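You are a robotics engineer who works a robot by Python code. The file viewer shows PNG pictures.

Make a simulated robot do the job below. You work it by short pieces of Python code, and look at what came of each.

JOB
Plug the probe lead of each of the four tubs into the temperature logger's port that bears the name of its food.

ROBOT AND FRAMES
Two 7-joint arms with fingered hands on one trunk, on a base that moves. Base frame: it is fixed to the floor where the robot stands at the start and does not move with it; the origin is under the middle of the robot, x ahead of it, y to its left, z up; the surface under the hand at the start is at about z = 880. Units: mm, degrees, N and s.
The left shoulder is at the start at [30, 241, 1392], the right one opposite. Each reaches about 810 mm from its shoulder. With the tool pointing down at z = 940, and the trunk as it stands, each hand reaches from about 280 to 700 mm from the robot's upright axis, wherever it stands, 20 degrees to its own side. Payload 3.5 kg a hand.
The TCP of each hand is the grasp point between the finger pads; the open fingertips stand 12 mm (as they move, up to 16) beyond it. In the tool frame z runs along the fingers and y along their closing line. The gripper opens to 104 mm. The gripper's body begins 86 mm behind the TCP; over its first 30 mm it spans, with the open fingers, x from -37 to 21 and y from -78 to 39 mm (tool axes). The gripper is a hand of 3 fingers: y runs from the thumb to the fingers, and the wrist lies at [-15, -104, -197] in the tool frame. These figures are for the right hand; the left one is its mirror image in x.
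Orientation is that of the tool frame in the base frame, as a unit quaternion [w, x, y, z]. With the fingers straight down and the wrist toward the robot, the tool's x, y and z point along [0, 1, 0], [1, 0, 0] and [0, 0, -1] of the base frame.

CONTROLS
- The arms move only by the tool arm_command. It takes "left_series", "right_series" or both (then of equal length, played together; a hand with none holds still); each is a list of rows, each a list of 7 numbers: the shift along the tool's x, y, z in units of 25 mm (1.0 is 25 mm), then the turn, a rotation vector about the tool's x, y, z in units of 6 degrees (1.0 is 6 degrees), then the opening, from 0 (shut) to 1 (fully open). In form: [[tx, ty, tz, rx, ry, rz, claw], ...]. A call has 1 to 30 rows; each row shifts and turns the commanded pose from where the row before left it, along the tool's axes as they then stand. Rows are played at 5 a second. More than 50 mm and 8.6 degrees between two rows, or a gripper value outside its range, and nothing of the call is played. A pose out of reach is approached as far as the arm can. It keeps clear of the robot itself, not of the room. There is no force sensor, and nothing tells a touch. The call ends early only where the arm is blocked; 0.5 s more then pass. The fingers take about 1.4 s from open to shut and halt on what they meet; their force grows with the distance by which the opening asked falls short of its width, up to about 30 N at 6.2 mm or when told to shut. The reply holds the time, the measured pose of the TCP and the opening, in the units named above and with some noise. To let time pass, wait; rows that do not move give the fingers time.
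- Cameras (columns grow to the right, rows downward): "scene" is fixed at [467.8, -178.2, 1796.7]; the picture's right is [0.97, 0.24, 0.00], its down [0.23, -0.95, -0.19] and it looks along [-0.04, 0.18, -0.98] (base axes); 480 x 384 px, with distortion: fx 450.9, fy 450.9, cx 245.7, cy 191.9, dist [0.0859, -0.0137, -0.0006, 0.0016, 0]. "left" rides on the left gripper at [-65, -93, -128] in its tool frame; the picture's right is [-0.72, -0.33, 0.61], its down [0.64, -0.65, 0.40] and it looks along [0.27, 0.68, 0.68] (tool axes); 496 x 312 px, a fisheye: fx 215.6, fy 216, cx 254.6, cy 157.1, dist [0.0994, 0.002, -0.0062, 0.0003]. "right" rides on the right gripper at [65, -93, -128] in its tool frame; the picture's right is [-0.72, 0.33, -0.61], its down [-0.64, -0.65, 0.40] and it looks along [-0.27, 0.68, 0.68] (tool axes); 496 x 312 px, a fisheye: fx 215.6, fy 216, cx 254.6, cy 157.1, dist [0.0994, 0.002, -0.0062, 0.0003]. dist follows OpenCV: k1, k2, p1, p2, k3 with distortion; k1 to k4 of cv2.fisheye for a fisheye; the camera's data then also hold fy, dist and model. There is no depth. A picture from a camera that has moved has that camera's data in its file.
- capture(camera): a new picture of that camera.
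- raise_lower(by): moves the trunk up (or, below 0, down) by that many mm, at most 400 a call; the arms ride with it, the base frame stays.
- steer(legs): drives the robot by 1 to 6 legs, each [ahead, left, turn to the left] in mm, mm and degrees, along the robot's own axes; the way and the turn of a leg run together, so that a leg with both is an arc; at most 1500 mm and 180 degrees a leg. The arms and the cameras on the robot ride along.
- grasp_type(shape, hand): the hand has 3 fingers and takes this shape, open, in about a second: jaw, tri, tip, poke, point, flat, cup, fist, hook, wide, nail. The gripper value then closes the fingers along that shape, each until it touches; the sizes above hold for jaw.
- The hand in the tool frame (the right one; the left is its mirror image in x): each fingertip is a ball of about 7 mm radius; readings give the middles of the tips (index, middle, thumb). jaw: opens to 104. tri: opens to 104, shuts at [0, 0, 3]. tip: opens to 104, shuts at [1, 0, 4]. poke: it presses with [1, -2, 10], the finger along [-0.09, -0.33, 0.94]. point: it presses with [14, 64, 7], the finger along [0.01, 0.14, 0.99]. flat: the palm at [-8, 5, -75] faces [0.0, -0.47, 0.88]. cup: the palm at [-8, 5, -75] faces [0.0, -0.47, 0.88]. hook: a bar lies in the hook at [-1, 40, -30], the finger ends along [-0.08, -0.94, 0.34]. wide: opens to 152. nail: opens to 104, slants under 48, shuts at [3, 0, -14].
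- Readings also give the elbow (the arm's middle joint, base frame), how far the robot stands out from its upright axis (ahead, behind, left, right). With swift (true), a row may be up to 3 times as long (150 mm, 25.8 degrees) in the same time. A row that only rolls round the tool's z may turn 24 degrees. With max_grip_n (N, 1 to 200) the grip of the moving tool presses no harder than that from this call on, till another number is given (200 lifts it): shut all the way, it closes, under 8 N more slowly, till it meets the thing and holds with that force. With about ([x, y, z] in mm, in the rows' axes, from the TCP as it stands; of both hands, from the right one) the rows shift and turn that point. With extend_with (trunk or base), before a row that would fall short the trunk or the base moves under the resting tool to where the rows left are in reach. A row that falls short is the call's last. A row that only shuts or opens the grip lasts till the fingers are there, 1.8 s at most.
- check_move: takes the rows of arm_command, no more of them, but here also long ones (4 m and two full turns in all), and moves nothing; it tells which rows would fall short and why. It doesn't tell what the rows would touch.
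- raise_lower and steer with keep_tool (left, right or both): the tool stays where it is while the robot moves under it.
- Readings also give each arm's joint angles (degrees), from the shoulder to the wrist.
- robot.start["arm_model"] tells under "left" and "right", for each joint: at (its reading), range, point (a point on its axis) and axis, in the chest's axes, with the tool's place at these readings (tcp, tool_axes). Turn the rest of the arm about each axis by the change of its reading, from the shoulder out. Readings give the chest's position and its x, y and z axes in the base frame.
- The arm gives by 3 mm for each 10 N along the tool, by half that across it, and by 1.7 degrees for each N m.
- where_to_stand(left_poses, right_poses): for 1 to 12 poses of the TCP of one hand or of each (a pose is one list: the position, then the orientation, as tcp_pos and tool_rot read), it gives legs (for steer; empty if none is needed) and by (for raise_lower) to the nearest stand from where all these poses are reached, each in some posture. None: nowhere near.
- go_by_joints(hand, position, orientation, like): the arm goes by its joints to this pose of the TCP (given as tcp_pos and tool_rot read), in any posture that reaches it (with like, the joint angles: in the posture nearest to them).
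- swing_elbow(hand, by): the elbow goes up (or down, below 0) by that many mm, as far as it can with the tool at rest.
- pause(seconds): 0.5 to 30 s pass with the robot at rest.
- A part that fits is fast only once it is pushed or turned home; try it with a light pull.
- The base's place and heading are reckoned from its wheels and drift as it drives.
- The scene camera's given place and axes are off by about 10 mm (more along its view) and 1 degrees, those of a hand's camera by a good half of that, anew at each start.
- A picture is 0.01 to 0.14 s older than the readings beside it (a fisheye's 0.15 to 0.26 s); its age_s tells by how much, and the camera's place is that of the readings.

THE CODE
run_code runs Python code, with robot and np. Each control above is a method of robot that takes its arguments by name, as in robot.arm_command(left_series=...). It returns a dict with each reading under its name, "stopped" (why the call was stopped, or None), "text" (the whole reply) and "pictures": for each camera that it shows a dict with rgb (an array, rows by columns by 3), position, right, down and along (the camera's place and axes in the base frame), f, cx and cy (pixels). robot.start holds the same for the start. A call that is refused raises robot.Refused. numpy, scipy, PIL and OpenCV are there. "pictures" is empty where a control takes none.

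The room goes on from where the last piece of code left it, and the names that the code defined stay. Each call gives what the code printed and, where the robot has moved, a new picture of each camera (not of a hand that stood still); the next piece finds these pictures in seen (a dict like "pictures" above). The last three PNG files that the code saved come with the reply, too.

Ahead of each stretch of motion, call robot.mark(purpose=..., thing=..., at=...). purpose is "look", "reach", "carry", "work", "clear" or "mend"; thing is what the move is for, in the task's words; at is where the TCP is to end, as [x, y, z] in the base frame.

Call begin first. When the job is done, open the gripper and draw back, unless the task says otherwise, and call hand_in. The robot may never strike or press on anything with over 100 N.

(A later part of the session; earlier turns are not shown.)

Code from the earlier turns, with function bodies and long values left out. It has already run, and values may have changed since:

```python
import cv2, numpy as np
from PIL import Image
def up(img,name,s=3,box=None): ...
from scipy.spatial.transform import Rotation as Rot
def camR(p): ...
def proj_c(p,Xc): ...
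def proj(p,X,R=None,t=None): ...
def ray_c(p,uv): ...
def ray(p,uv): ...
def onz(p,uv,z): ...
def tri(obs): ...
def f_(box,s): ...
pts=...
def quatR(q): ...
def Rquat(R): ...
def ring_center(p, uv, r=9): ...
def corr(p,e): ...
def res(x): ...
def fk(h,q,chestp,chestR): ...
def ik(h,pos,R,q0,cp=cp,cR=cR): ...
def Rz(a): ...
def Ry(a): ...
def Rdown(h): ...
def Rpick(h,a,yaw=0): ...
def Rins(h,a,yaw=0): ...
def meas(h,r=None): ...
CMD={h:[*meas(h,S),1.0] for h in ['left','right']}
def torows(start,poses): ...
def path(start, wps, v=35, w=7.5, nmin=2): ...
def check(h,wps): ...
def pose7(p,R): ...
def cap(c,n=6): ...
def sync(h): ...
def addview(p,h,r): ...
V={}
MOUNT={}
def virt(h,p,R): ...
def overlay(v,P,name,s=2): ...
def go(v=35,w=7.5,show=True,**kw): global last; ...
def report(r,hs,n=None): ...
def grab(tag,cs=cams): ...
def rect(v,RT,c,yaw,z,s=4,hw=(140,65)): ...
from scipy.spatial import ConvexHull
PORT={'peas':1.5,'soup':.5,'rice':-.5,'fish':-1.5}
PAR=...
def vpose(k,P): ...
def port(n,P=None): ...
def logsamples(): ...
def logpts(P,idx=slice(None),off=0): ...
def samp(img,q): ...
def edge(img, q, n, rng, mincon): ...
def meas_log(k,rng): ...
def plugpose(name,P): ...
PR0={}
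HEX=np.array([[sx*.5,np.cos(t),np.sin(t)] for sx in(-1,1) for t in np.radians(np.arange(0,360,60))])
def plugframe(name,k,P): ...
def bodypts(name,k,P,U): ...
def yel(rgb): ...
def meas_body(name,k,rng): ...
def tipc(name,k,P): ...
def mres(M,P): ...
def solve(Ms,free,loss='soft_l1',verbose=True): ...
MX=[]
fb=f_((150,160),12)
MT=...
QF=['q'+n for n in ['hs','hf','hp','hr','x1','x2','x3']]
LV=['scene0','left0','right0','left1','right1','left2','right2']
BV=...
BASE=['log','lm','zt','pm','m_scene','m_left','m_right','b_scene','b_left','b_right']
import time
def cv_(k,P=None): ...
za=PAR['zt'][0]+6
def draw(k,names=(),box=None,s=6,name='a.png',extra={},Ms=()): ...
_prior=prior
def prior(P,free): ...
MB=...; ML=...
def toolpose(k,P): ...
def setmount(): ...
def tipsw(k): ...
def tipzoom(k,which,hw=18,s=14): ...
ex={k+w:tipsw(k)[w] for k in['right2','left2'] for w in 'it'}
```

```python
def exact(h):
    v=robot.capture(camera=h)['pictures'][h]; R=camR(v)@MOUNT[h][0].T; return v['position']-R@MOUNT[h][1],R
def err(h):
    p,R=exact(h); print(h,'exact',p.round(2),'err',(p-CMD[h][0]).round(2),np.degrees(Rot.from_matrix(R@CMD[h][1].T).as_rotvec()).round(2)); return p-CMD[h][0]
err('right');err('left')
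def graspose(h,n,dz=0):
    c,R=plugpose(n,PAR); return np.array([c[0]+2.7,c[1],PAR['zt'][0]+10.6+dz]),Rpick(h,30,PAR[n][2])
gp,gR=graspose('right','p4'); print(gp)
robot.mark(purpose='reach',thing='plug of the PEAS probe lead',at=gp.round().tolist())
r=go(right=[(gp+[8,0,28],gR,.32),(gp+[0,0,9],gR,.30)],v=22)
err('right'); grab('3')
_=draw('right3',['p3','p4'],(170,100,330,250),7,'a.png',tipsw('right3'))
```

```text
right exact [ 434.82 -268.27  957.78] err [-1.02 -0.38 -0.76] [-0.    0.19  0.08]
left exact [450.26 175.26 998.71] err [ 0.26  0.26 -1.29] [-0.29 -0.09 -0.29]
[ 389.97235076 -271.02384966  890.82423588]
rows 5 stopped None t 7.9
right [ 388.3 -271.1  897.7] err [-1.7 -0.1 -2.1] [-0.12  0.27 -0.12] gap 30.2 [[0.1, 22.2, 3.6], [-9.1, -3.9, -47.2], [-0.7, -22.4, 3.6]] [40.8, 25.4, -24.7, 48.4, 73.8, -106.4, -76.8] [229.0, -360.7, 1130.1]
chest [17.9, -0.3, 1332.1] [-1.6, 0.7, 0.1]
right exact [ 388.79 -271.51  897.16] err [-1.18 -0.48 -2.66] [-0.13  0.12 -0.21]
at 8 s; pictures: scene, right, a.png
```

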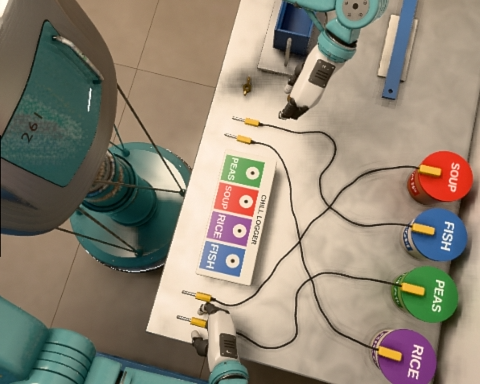

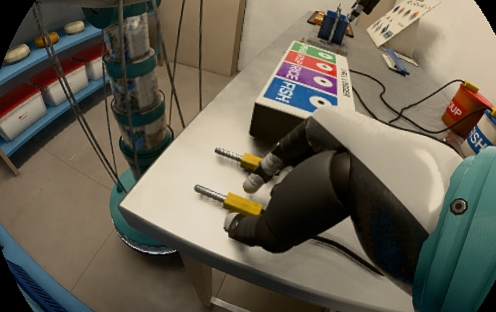

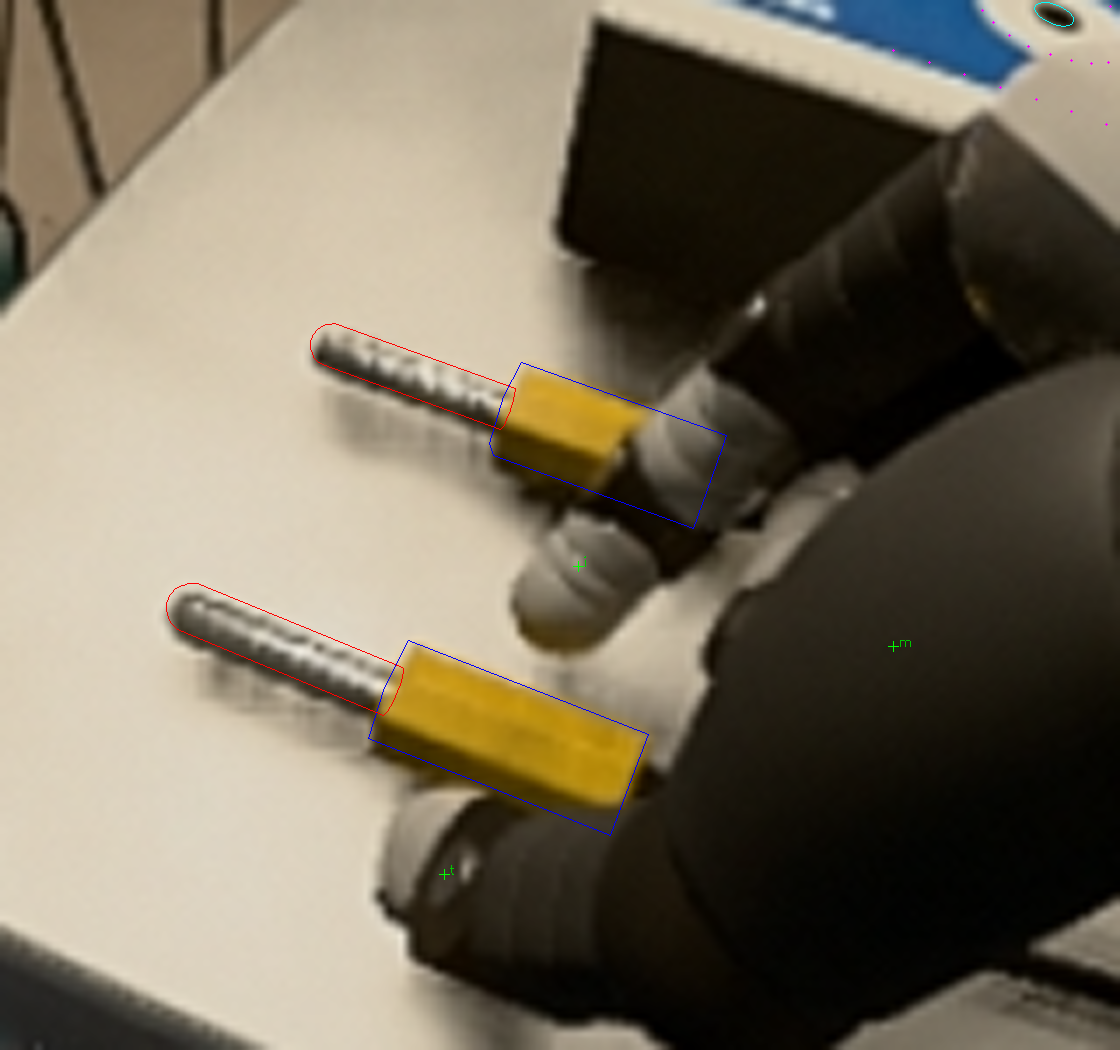

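```python
r=robot.pause(seconds=0.5); last=r; report(r,['right']); err('right'); grab('3')
LV+=['right3']; PAR['v_right3']=np.zeros(6); BV['p4'].append('right3')
fb=f_((170,100),7); MT+=[dict(kind='tip',k='right3',name='p4',m=fb(194,613))]
print(np.abs(V['right3']['rgb'].astype(int)-seen['right']['rgb']).mean())
_=draw('right3',['p3','p4'],(170,100,330,250),7,'a.png',tipsw('right3'))
```

```text
rows None stopped None t 8.4
right [ 388.6 -271.2  897.9] err [-1.4 -0.2 -1.9] [-0.12  0.13 -0.12] gap 32.3 [[0.1, 23.2, 4.1], [-9.1, -3.9, -47.2], [-0.1, -23.9, 2.4]] [40.8, 25.4, -24.7, 48.4, 73.8, -106.4, -76.8] [229.0, -360.7, 1130.1]
chest [18.0, -0.3, 1332.1] [-1.6, 0.7, 0.1]
right exact [ 389.09 -271.51  897.36] err [-0.88 -0.49 -2.47] [-0.13  0.08 -0.21]
3.7491534842845327
at 8 s; pictures: scene, a.png
```

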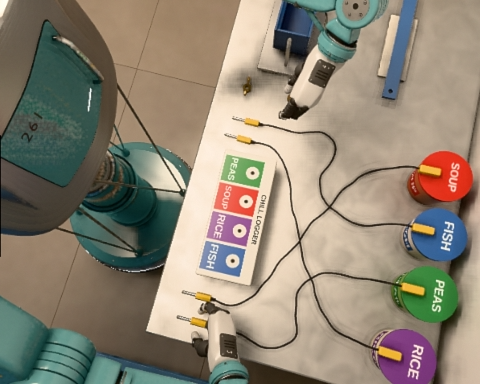

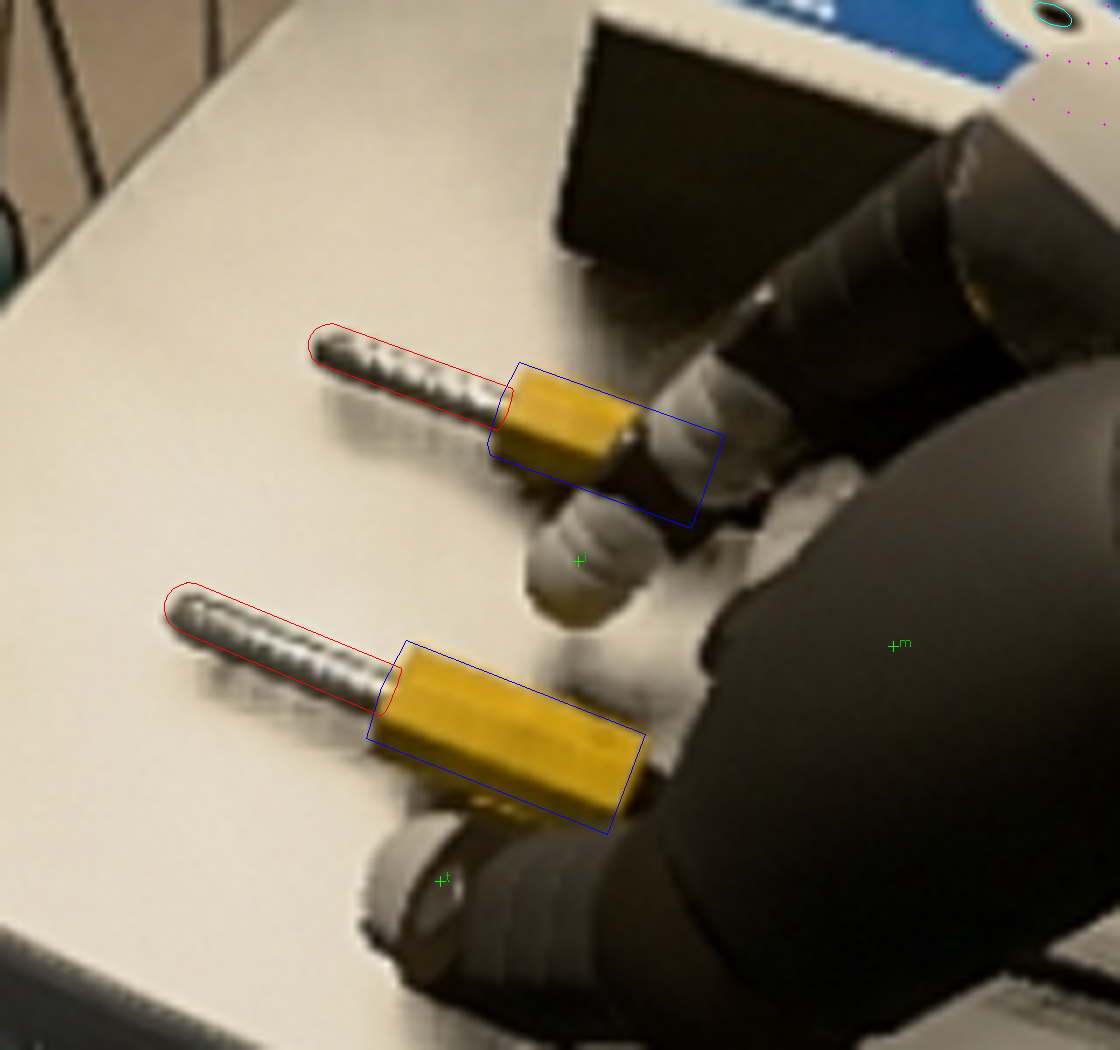

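```python
_mres=mres
def mres(M,P):
    if M['kind']=='fin':
        k=M['k']; p,R=toolpose(k,P); return (proj(V[k],p+R@V[k]['tips'][0],*vpose(k,P))[0]-M['m'])/M.get('sd',.9)
    return _mres(M,P)
def finmeas(k,d):
    return dict(kind='fin',k=k,m=proj(V[k],tipsw(k)['i'],*vpose(k,PAR))[0]+d)
MF=[finmeas('right1',np.array([-.4,1.])),finmeas('right2',np.array([-.2,.3])),finmeas('right3',np.array([.2,1.3])),finmeas('left2',np.array([.7,.6]))]
setmount()
for rng in [1.5,1.2]:
    ML=[meas_log(k,rng) for k in LV]; MB=[meas_body(n,k,rng+.5) for n in BV for k in BV[n]]
    s=solve(ML+MB+MX+MT+MF,BASE+list(BV)+QF+['v_'+k for k in LV[1:]],verbose=rng<1.3)
for M in ML+MB: r=mres(M,PAR); print(M['kind'],M['k'],M.get('name'),len(r),np.sqrt((r**2).mean()).round(2),end=' | ')
print([mres(M,PAR).round(1) for M in MT+MF]); print(tipsw('right3'))
```

```text
log [422.23 -50.19 929.56   1.7 ] [0.26 0.23 0.56 0.05]
lm [ 60.2   13.31  27.29 -60.87  19.9 ] [0.06 0.1  0.1  0.12 0.12]
zt [880.43] [0.62]
pm [31.32  7.96 29.58  3.1 ] [0.27 0.16 0.23 0.1 ]
m_scene [  3.7   -1.27 -21.25   0.97  -0.72  -0.45] [3.78 2.04 0.85 0.13 0.24 0.08]
m_left [-4.15 -0.49 -6.67  0.51 -0.69  0.44] [0.46 0.64 0.52 0.09 0.07 0.06]
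m_right [ 5.42 -0.65 -0.13  0.12  0.1   0.2 ] [0.42 0.51 0.44 0.07 0.06 0.06]
b_scene [-0.07  0.6 ] [0.05 0.09]
b_left [-0.14  0.5 ] [0.06 0.11]
b_right [-0.11  0.6 ] [0.06 0.12]
p1 [388.82 160.82  -0.  ] [0.38 0.32 0.39]
p2 [381.9  118.73  -1.86] [0.37 0.3  0.4 ]
p3 [ 383.92 -221.78    0.52] [0.33 0.23 0.35]
p4 [ 3.8783e+02 -2.7082e+02  3.1000e-01] [0.3  0.23 0.27]
qhs [745.7  113.47 979.3 ] [1.42 1.19 1.92]
qhf [ 7.5198e+02 -1.0000e-02  9.8037e+02] [1.39 0.95 1.9 ]
qhp [ 752.19 -110.34  979.5 ] [1.36 0.81 1.86]
qhr [ 732.13 -227.98  978.82] [1.3  0.83 1.89]
qx1 [591.97  20.25 882.48] [0.99 0.94 1.41]
qx2 [546.76 -64.19 882.41] [0.87 0.78 1.37]
qx3 [ 585.9  -132.6   882.31] [0.93 0.79 1.4 ]
v_left0 [-0.28 -0.05  0.01  0.07  0.    0.06] [0.21 0.21 0.21 0.03 0.03 0.03]
v_right0 [-0.14 -0.1  -0.43  0.   -0.08  0.  ] [0.22 0.22 0.22 0.04 0.03 0.03]
v_left1 [0.4  0.17 0.02 0.   0.07 0.05] [0.21 0.21 0.2  0.03 0.03 0.03]
v_right1 [ 0.09  0.15  0.45  0.02  0.05 -0.04] [0.22 0.21 0.21 0.04 0.03 0.03]
v_left2 [-0.14 -0.12 -0.07 -0.07 -0.07 -0.11] [0.24 0.24 0.24 0.04 0.04 0.04]
v_right2 [ 0.18  0.2  -0.2  -0.03  0.06  0.05] [0.2  0.2  0.2  0.03 0.03 0.03]
v_right3 [-0.12 -0.25  0.17  0.01 -0.03 -0.01] [0.2  0.2  0.21 0.04 0.04 0.03]
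log scene0 None 220 0.33 | log left0 None 229 0.35 | log right0 None 113 0.37 | log left1 None 224 0.36 | log right1 None 92 0.4 | log left2 None 158 0.57 | log right2 None 149 0.37 | log right3 None 107 0.39 | body scene0 p1 26 0.24 | body left0 p1 36 0.33 | body left1 p1 40 0.3 | body left2 p1 54 0.34 | body scene0 p2 26 0.25 | body left0 p2 36 0.33 | body left1 p2 44 0.49 | body left2 p2 49 0.81 | body scene0 p3 30 0.36 | body right0 p3 39 0.52 | body right1 p3 46 0.65 | body right2 p3 55 0.93 | body scene0 p4 30 0.38 | body right0 p4 36 0.3 | body right1 p4 46 0.43 | body right2 p4 63 0.61 | body right3 p4 80 1.21 | [array([-0.7, -0.2]), array([-0.8,  0.8]), array([ 0.3, -0.5]), array([-0.3,  0.1]), array([-1.6, -1.8]), array([-0.9, -0.9]), array([-0.4, -0.2]), array([-0.4, -0.1]), array([ 0. , -0.2]), array([-0.4,  0.4]), array([-0.9,  1.3]), array([ 0.2, -0.3]), array([-0.3,  0.3]), array([-0.3, -0.1]), array([-0.5, -0.3])]
{'i': array([ 387.03639274, -248.22321065,  893.94309482]), 'm': array([ 420.47513444, -275.53534714,  933.77571655]), 't': array([ 387.63909562, -295.3273318 ,  895.41907569])}
at 8 s; pictures: none, as the robot has not moved
```

```python
def rows_to(h,poses,**kw):
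    global last
    r=robot.arm_command(**{h+'_series':torows(CMD[h],poses)},**kw); last=r; CMD[h]=list(poses[-1]); report(r,[h],len(poses)); return r
p,R,g=CMD['right']
p1=p+[1.3,.7,-6.4]
robot.mark(purpose='reach',thing='plug of the PEAS probe lead',at=[390,-271,891])
r=rows_to('right',[(p+[.8,.5,-4],R,.27),(p1,R,.24),(p1,R,.2),(p1,R,0),(p1,R,0)],max_grip_n=10)
err('right'); grab('4'); print(tipsw('right4'))
_=draw('right4',['p3','p4'],(170,130,310,250),8,'a.png',tipsw('right4'))
```

```text
rows 5 stopped None t 10.2
right [ 391.4 -270.3  892.1] err [ 0.1  0.  -1.3] [-0.12  0.13 -0.12] gap 17.0 [[1.3, 12.0, 3.0], [-7.5, -3.7, -55.8], [-0.4, -14.1, 2.1]] [41.7, 24.6, -25.2, 45.7, 73.2, -105.6, -78.3] [233.1, -356.2, 1130.4]
chest [17.9, -0.2, 1332.2] [-1.6, 0.7, 0.1]
right exact [ 390.99 -271.05  891.71] err [-0.28 -0.72 -1.71] [-0.06  0.15 -0.29]
{'i': array([ 388.49261776, -259.02154804,  889.75755642]), 'm': array([ 425.46511372, -275.07128886,  936.19902886]), 't': array([ 390.13422503, -285.14075126,  889.70909198])}
at 10 s; pictures: scene, right, a.png
```

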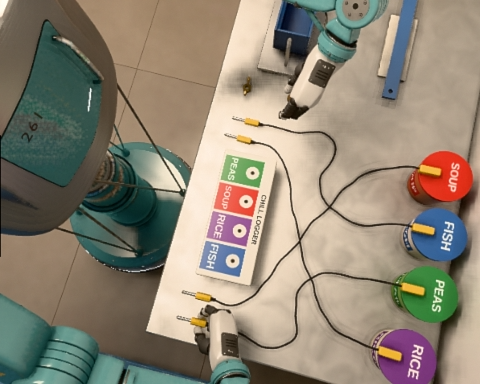

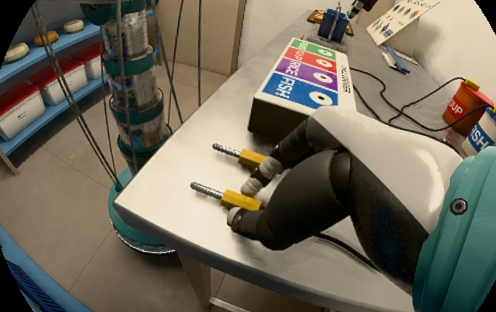

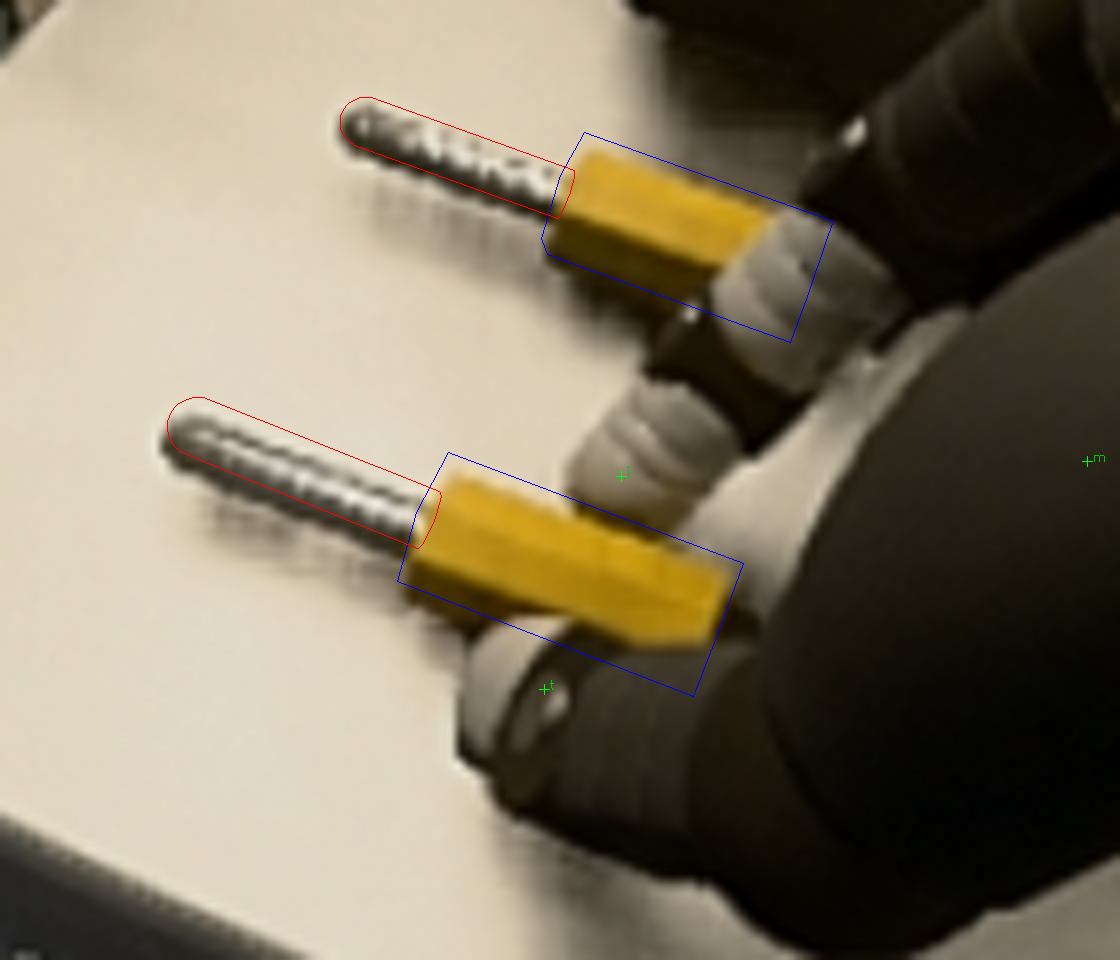

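```python
robot.mark(purpose='carry',thing='plug of the PEAS probe lead',at=[420,40,985])
p,R,g=CMD['right']
r=rows_to('right',[(p+[0,0,z],R,0) for z in (4,10,16,18,18)])
err('right'); grab('5'); print(tipsw('right5'))
up(np.hstack([V[k]['rgb'][150:250,180:290] for k in['right4','right5']]),'a.png',7)
```

```text
rows 5 stopped None t 11.3
right [ 390.2 -272.6  912.7] err [-1.1 -2.3  1.3] [-0.09  0.13 -0.01] gap 17.2 [[1.3, 12.0, 3.0], [-8.1, -2.9, -57.6], [-0.4, -13.4, 1.6]] [41.2, 27.0, -26.3, 51.1, 76.6, -106.9, -74.4] [226.3, -366.2, 1132.5]
chest [17.9, -0.4, 1332.4] [-1.6, 0.7, 0.1]
right exact [ 390.97 -272.27  910.74] err [-0.31 -1.95 -0.68] [-0.1   0.11 -0.09]
{'i': array([ 388.42286601, -260.25832629,  908.77765578]), 'm': array([ 426.84802015, -275.35383432,  956.50985839]), 't': array([ 390.41210734, -285.67271431,  909.17989987])}
at 11 s; pictures: scene, right, a.png
```

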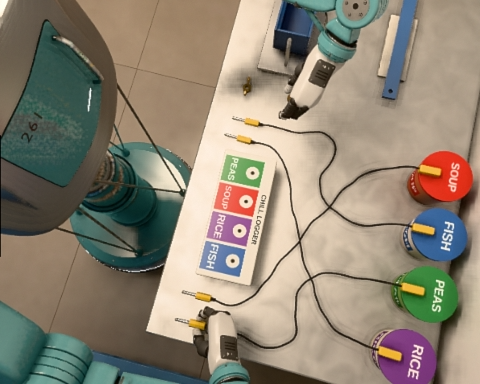

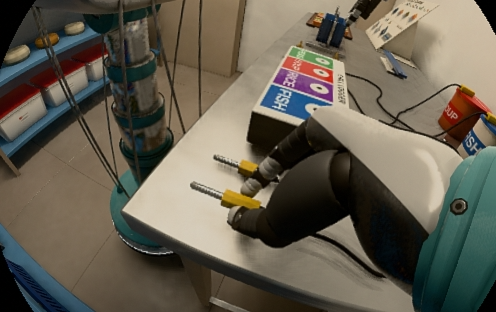

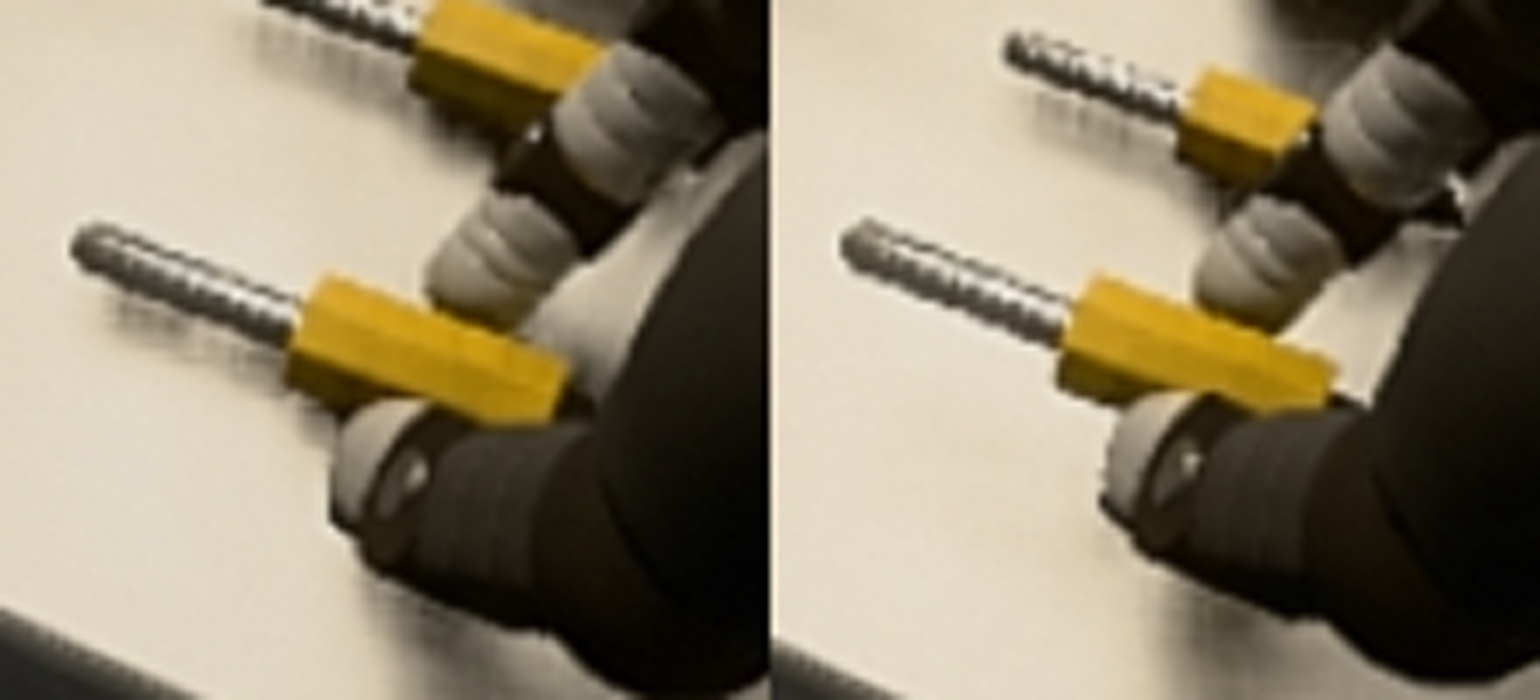

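```python
p,R,g=CMD['right']
r=rows_to('right',[(p+[0,0,3],R,0),(p+[0,0,6],R,0),(p+[0,0,7],R,0)],max_grip_n=20)
err('right'); grab('6'); print(tipsw('right6'))
up(np.hstack([V[k]['rgb'][150:250,180:290] for k in['right5','right6']]),'a.png',7)
print({n:port(n).round(1) for n in PORT})
```

```text
rows 3 stopped None t 12.2
right [ 390.2 -271.   917.2] err [-1.1 -0.7 -1.2] [-0.12  0.13 -0.12] gap 11.8 [[0.9, 9.8, 3.0], [-8.1, -2.3, -58.1], [0.2, -12.0, 3.3]] [40.9, 27.4, -25.9, 52.9, 77.0, -107.6, -73.0] [225.5, -367.2, 1130.5]
chest [17.9, -0.3, 1332.4] [-1.6, 0.7, 0.1]
right exact [ 390.36 -272.5   917.61] err [-0.91 -2.18 -0.81] [-0.11  0.08 -0.16]
{'i': array([ 388.16014736, -262.6876359 ,  915.44849325]), 'm': array([ 426.46839931, -275.01598824,  963.83350706]), 't': array([ 388.43095743, -284.49188236,  914.88148519])}
{'peas': array([419.5,  40.1, 929.6]), 'soup': array([421.3, -20.1, 929.6]), 'rice': array([423.1, -80.3, 929.6]), 'fish': array([ 424.9, -140.5,  929.6])}
at 12 s; pictures: scene, right, a.png
```

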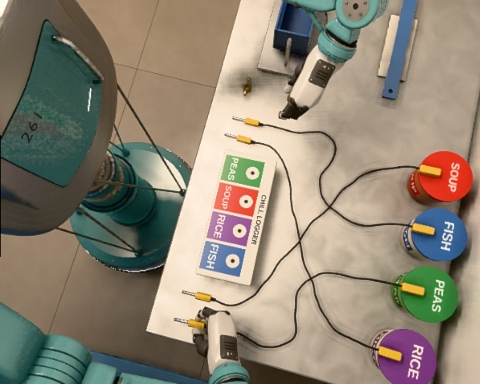

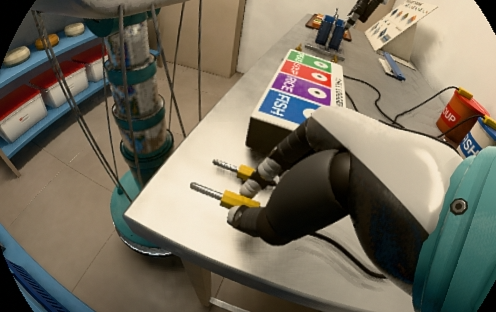

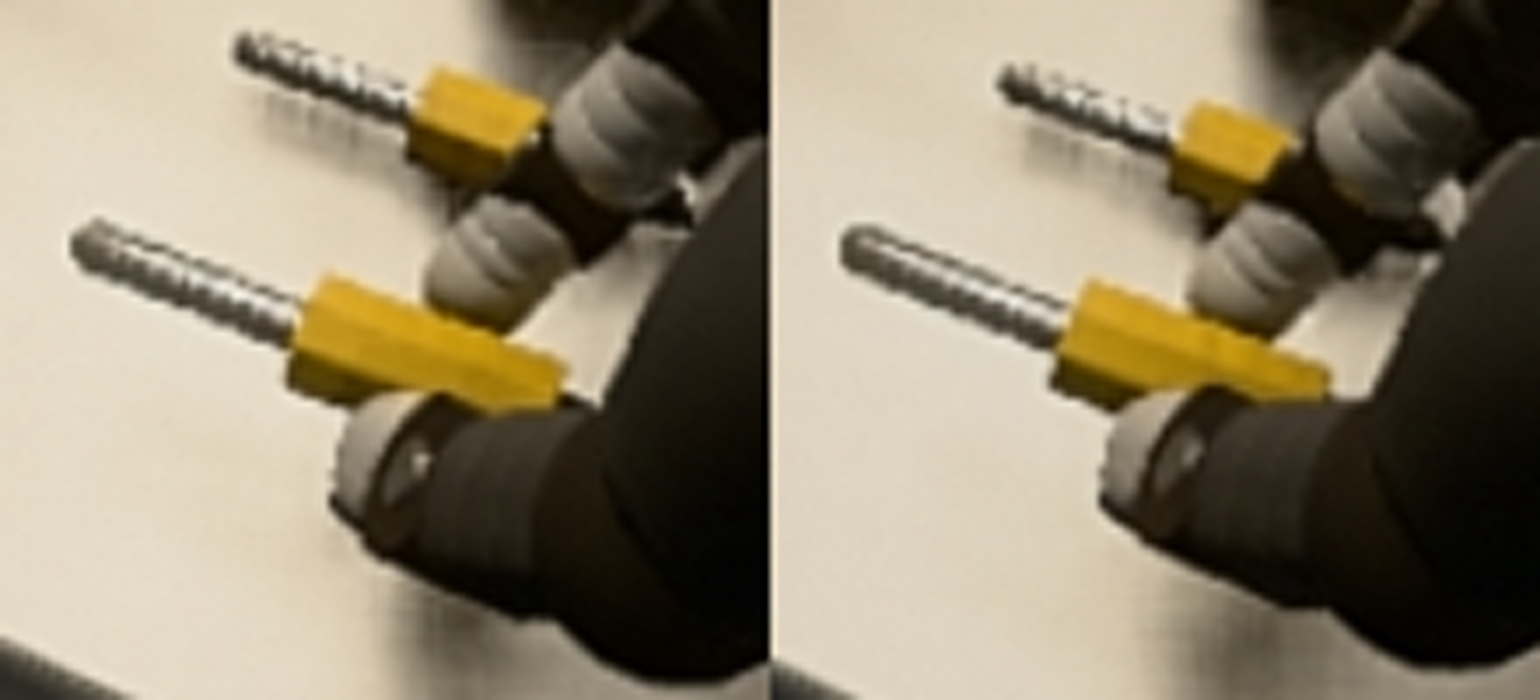

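```python
tp,tR=toolpose('right4',PAR); c,Rp=plugpose('p4',PAR); c=c+[0,-1.2,0]
PR0['h4']=tR.T@Rp; PAR['h4']=np.r_[tR.T@(c-tp),0,0,0]; print(PAR['h4'],PR0['h4'].round(3))
def tool_for(hn,R,X,gap):
    # TCP place that puts the pin's end 'gap' above X
    c,Rh=plugpose(hn,PAR); end=c-Rh[:,0]*45.2
    return X+[0,0,gap]-R@end
Ri=Rins('right',30); T=tool_for('h4',Ri,port('peas'),12); print(T)
def Rmid(h,a,yaw=0): return Rz(yaw)@Ry(30-a)@Rdown(h)
wps=[(np.array([398,-255,975.]),Rmid('right',14),0),(np.array([412,-130,1012.]),Rmid('right',52),0),(T+[0,-25,16],Rmid('right',85),0),(T,Ri,0)]
robot.mark(purpose='carry',thing='plug of the PEAS probe lead',at=T.round().tolist())
r=go(right=wps,v=28,w=6.5)
last=robot.pause(seconds=0.5); err('right'); grab('7')
a=draw('right7',['h4'],(150,130,290,250),8,'a.png',tipsw('right7'))
up(V['left7']['rgb'],'b.png',8,(200,60,340,180))
```

```text
[ 0.52354778 -1.00699111  5.38162977  0.          0.          0.        ] [[-0.865  0.015  0.502]
 [ 0.016  1.    -0.001]
 [-0.502  0.007 -0.865]]
[415.03040523  41.81671417 989.89443491]
rows 16 stopped None t 15.9
right [414.1  40.3 990.3] err [-0.9 -1.5  0.4] [ 0.11  0.16 -0.2 ] gap 5.4 [[2.6, 3.6, 2.0], [-8.4, -2.1, -59.4], [0.0, -6.7, 1.7]] [8.8, 11.7, -50.2, 115.1, -4.8, -45.2, -52.4] [85.2, -280.6, 1033.4]
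chest [17.4, -0.1, 1333.8] [-1.6, 0.7, 0.1]
right exact [413.53  40.79 989.3 ] err [-1.5  -1.03 -0.59] [ 0.18  0.26 -0.22]
at 17 s; pictures: scene, right, a.png, b.png
```

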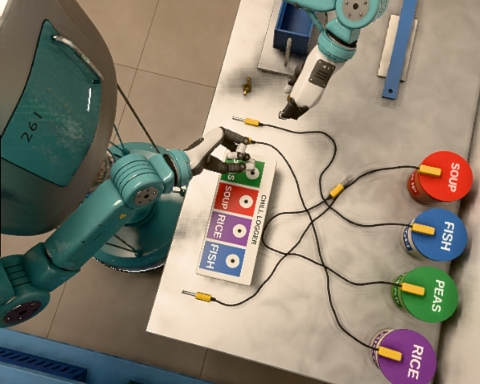

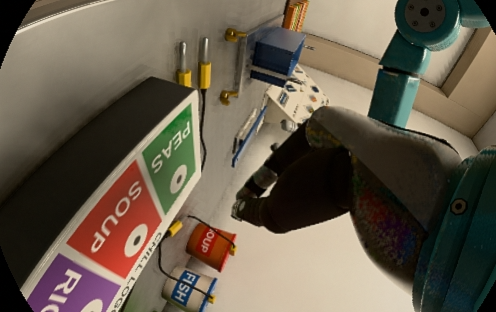

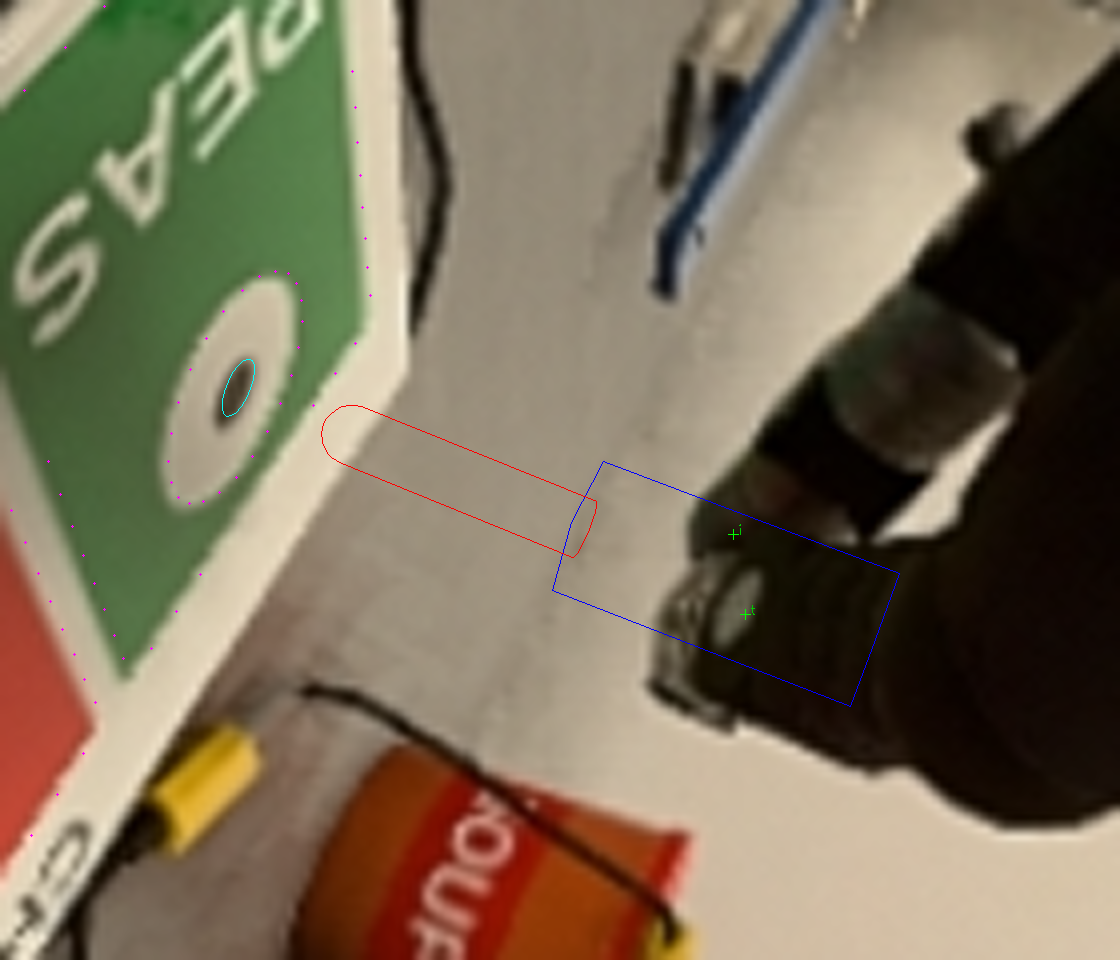

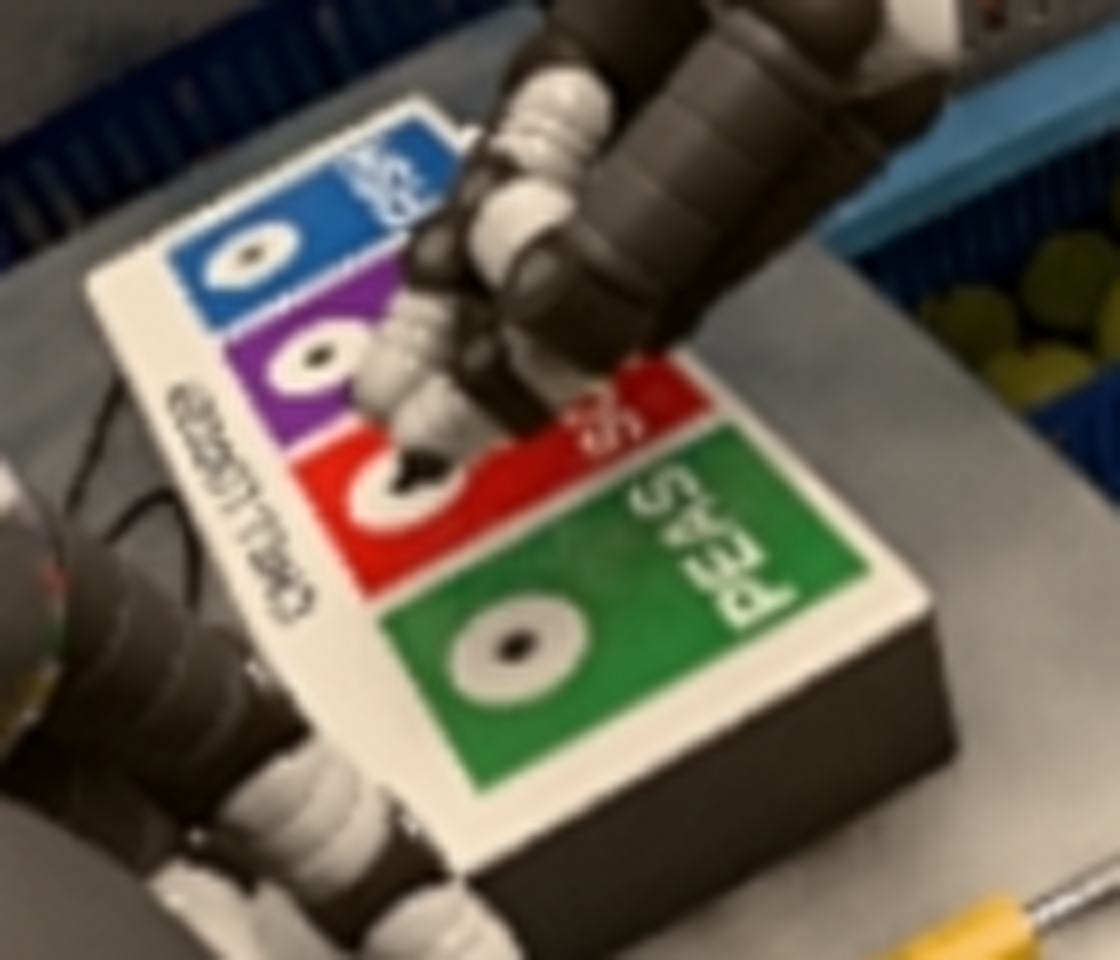

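```python
up(V['scene7']['rgb'],'a.png',8,(250,130,400,290))
up(np.ascontiguousarray(V['right7']['rgb']),'b.png',10,(140,190,260,290))
up(V['left7']['rgb'],'c.png',3)
```

```text
at 17 s; pictures: a.png, b.png, c.png
```

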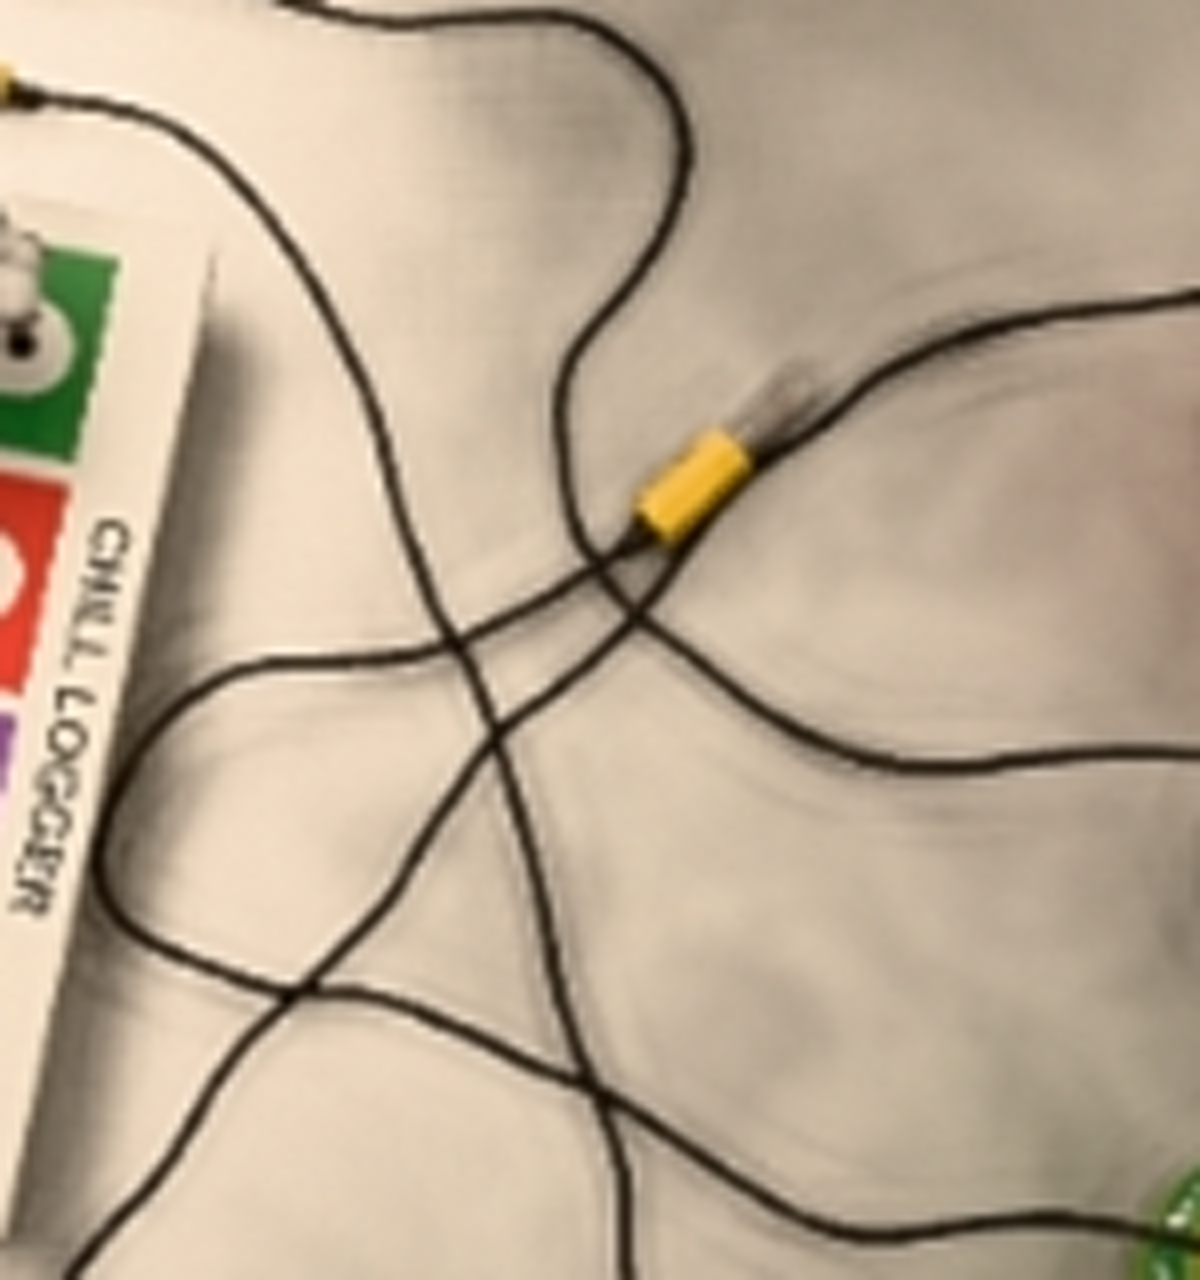

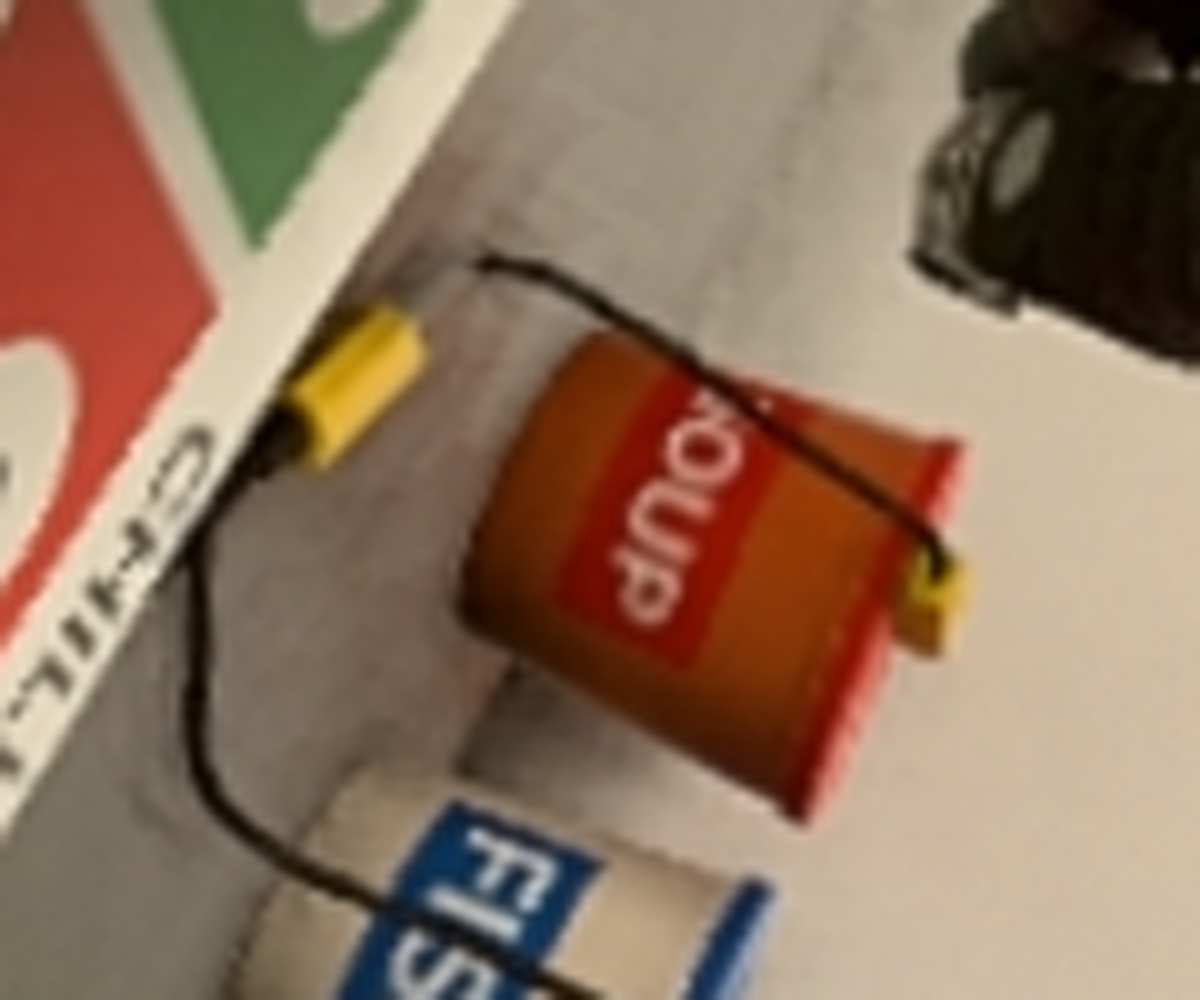

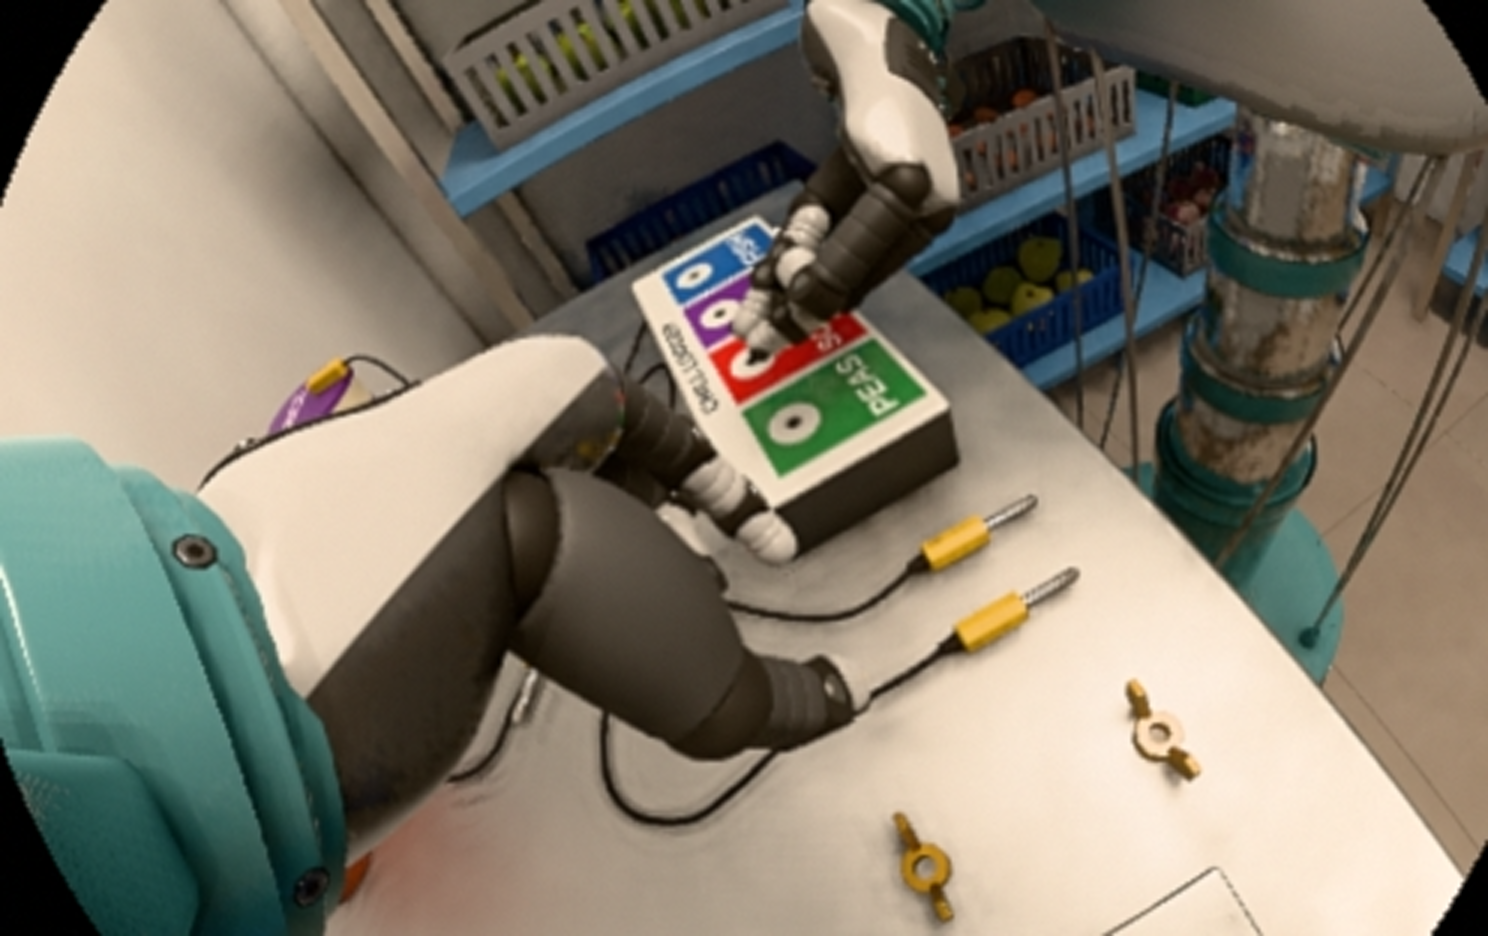

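```python
robot.mark(purpose='mend',thing='grip for the probe plugs (nail pinch)',at=[414,41,990])
last=robot.grasp_type(shape='nail',hand='right'); report(last,['right'])
p,R,g=CMD['right']
r=rows_to('right',[(p,R,.24),(p,R,.24),(p,R,.24),(p,R,.24)],max_grip_n=6)
grab('8')
draw('right8',[],(200,130,330,260),8,'a.png',tipsw('right8'))
draw('left8',[],(215,50,325,160),10,'b.png',tipsw('right8'))
_=draw('scene8',[],(205,115,275,190),14,'c.png',tipsw('right8'))
```

```text
rows None stopped None t 17.4
right [414.3  39.8 990.3] err [-0.7 -2.   0.4] [ 0.11  0.25 -0.2 ] gap 96.6 [[0.0, 55.9, 2.6], [-8.9, -3.3, -47.2], [-0.1, -54.0, 2.6]] [8.9, 11.8, -50.2, 115.1, -4.6, -45.2, -52.4] [89.2, -280.4, 1038.7]
chest [17.5, -0.1, 1333.8] [-1.6, 0.7, 0.1]
rows 4 stopped None t 19.9
right [414.3  39.9 990.3] err [-0.7 -1.9  0.4] [ 0.11  0.25 -0.2 ] gap 25.1 [[1.7, 19.2, -13.6], [-8.9, -3.3, -47.2], [2.0, -19.7, -14.2]] [8.9, 11.8, -50.2, 115.1, -4.6, -45.2, -52.4] [89.2, -280.4, 1038.7]
chest [17.5, -0.1, 1333.8] [-1.6, 0.7, 0.1]
at 20 s; pictures: scene, right, a.png, b.png, c.png
```

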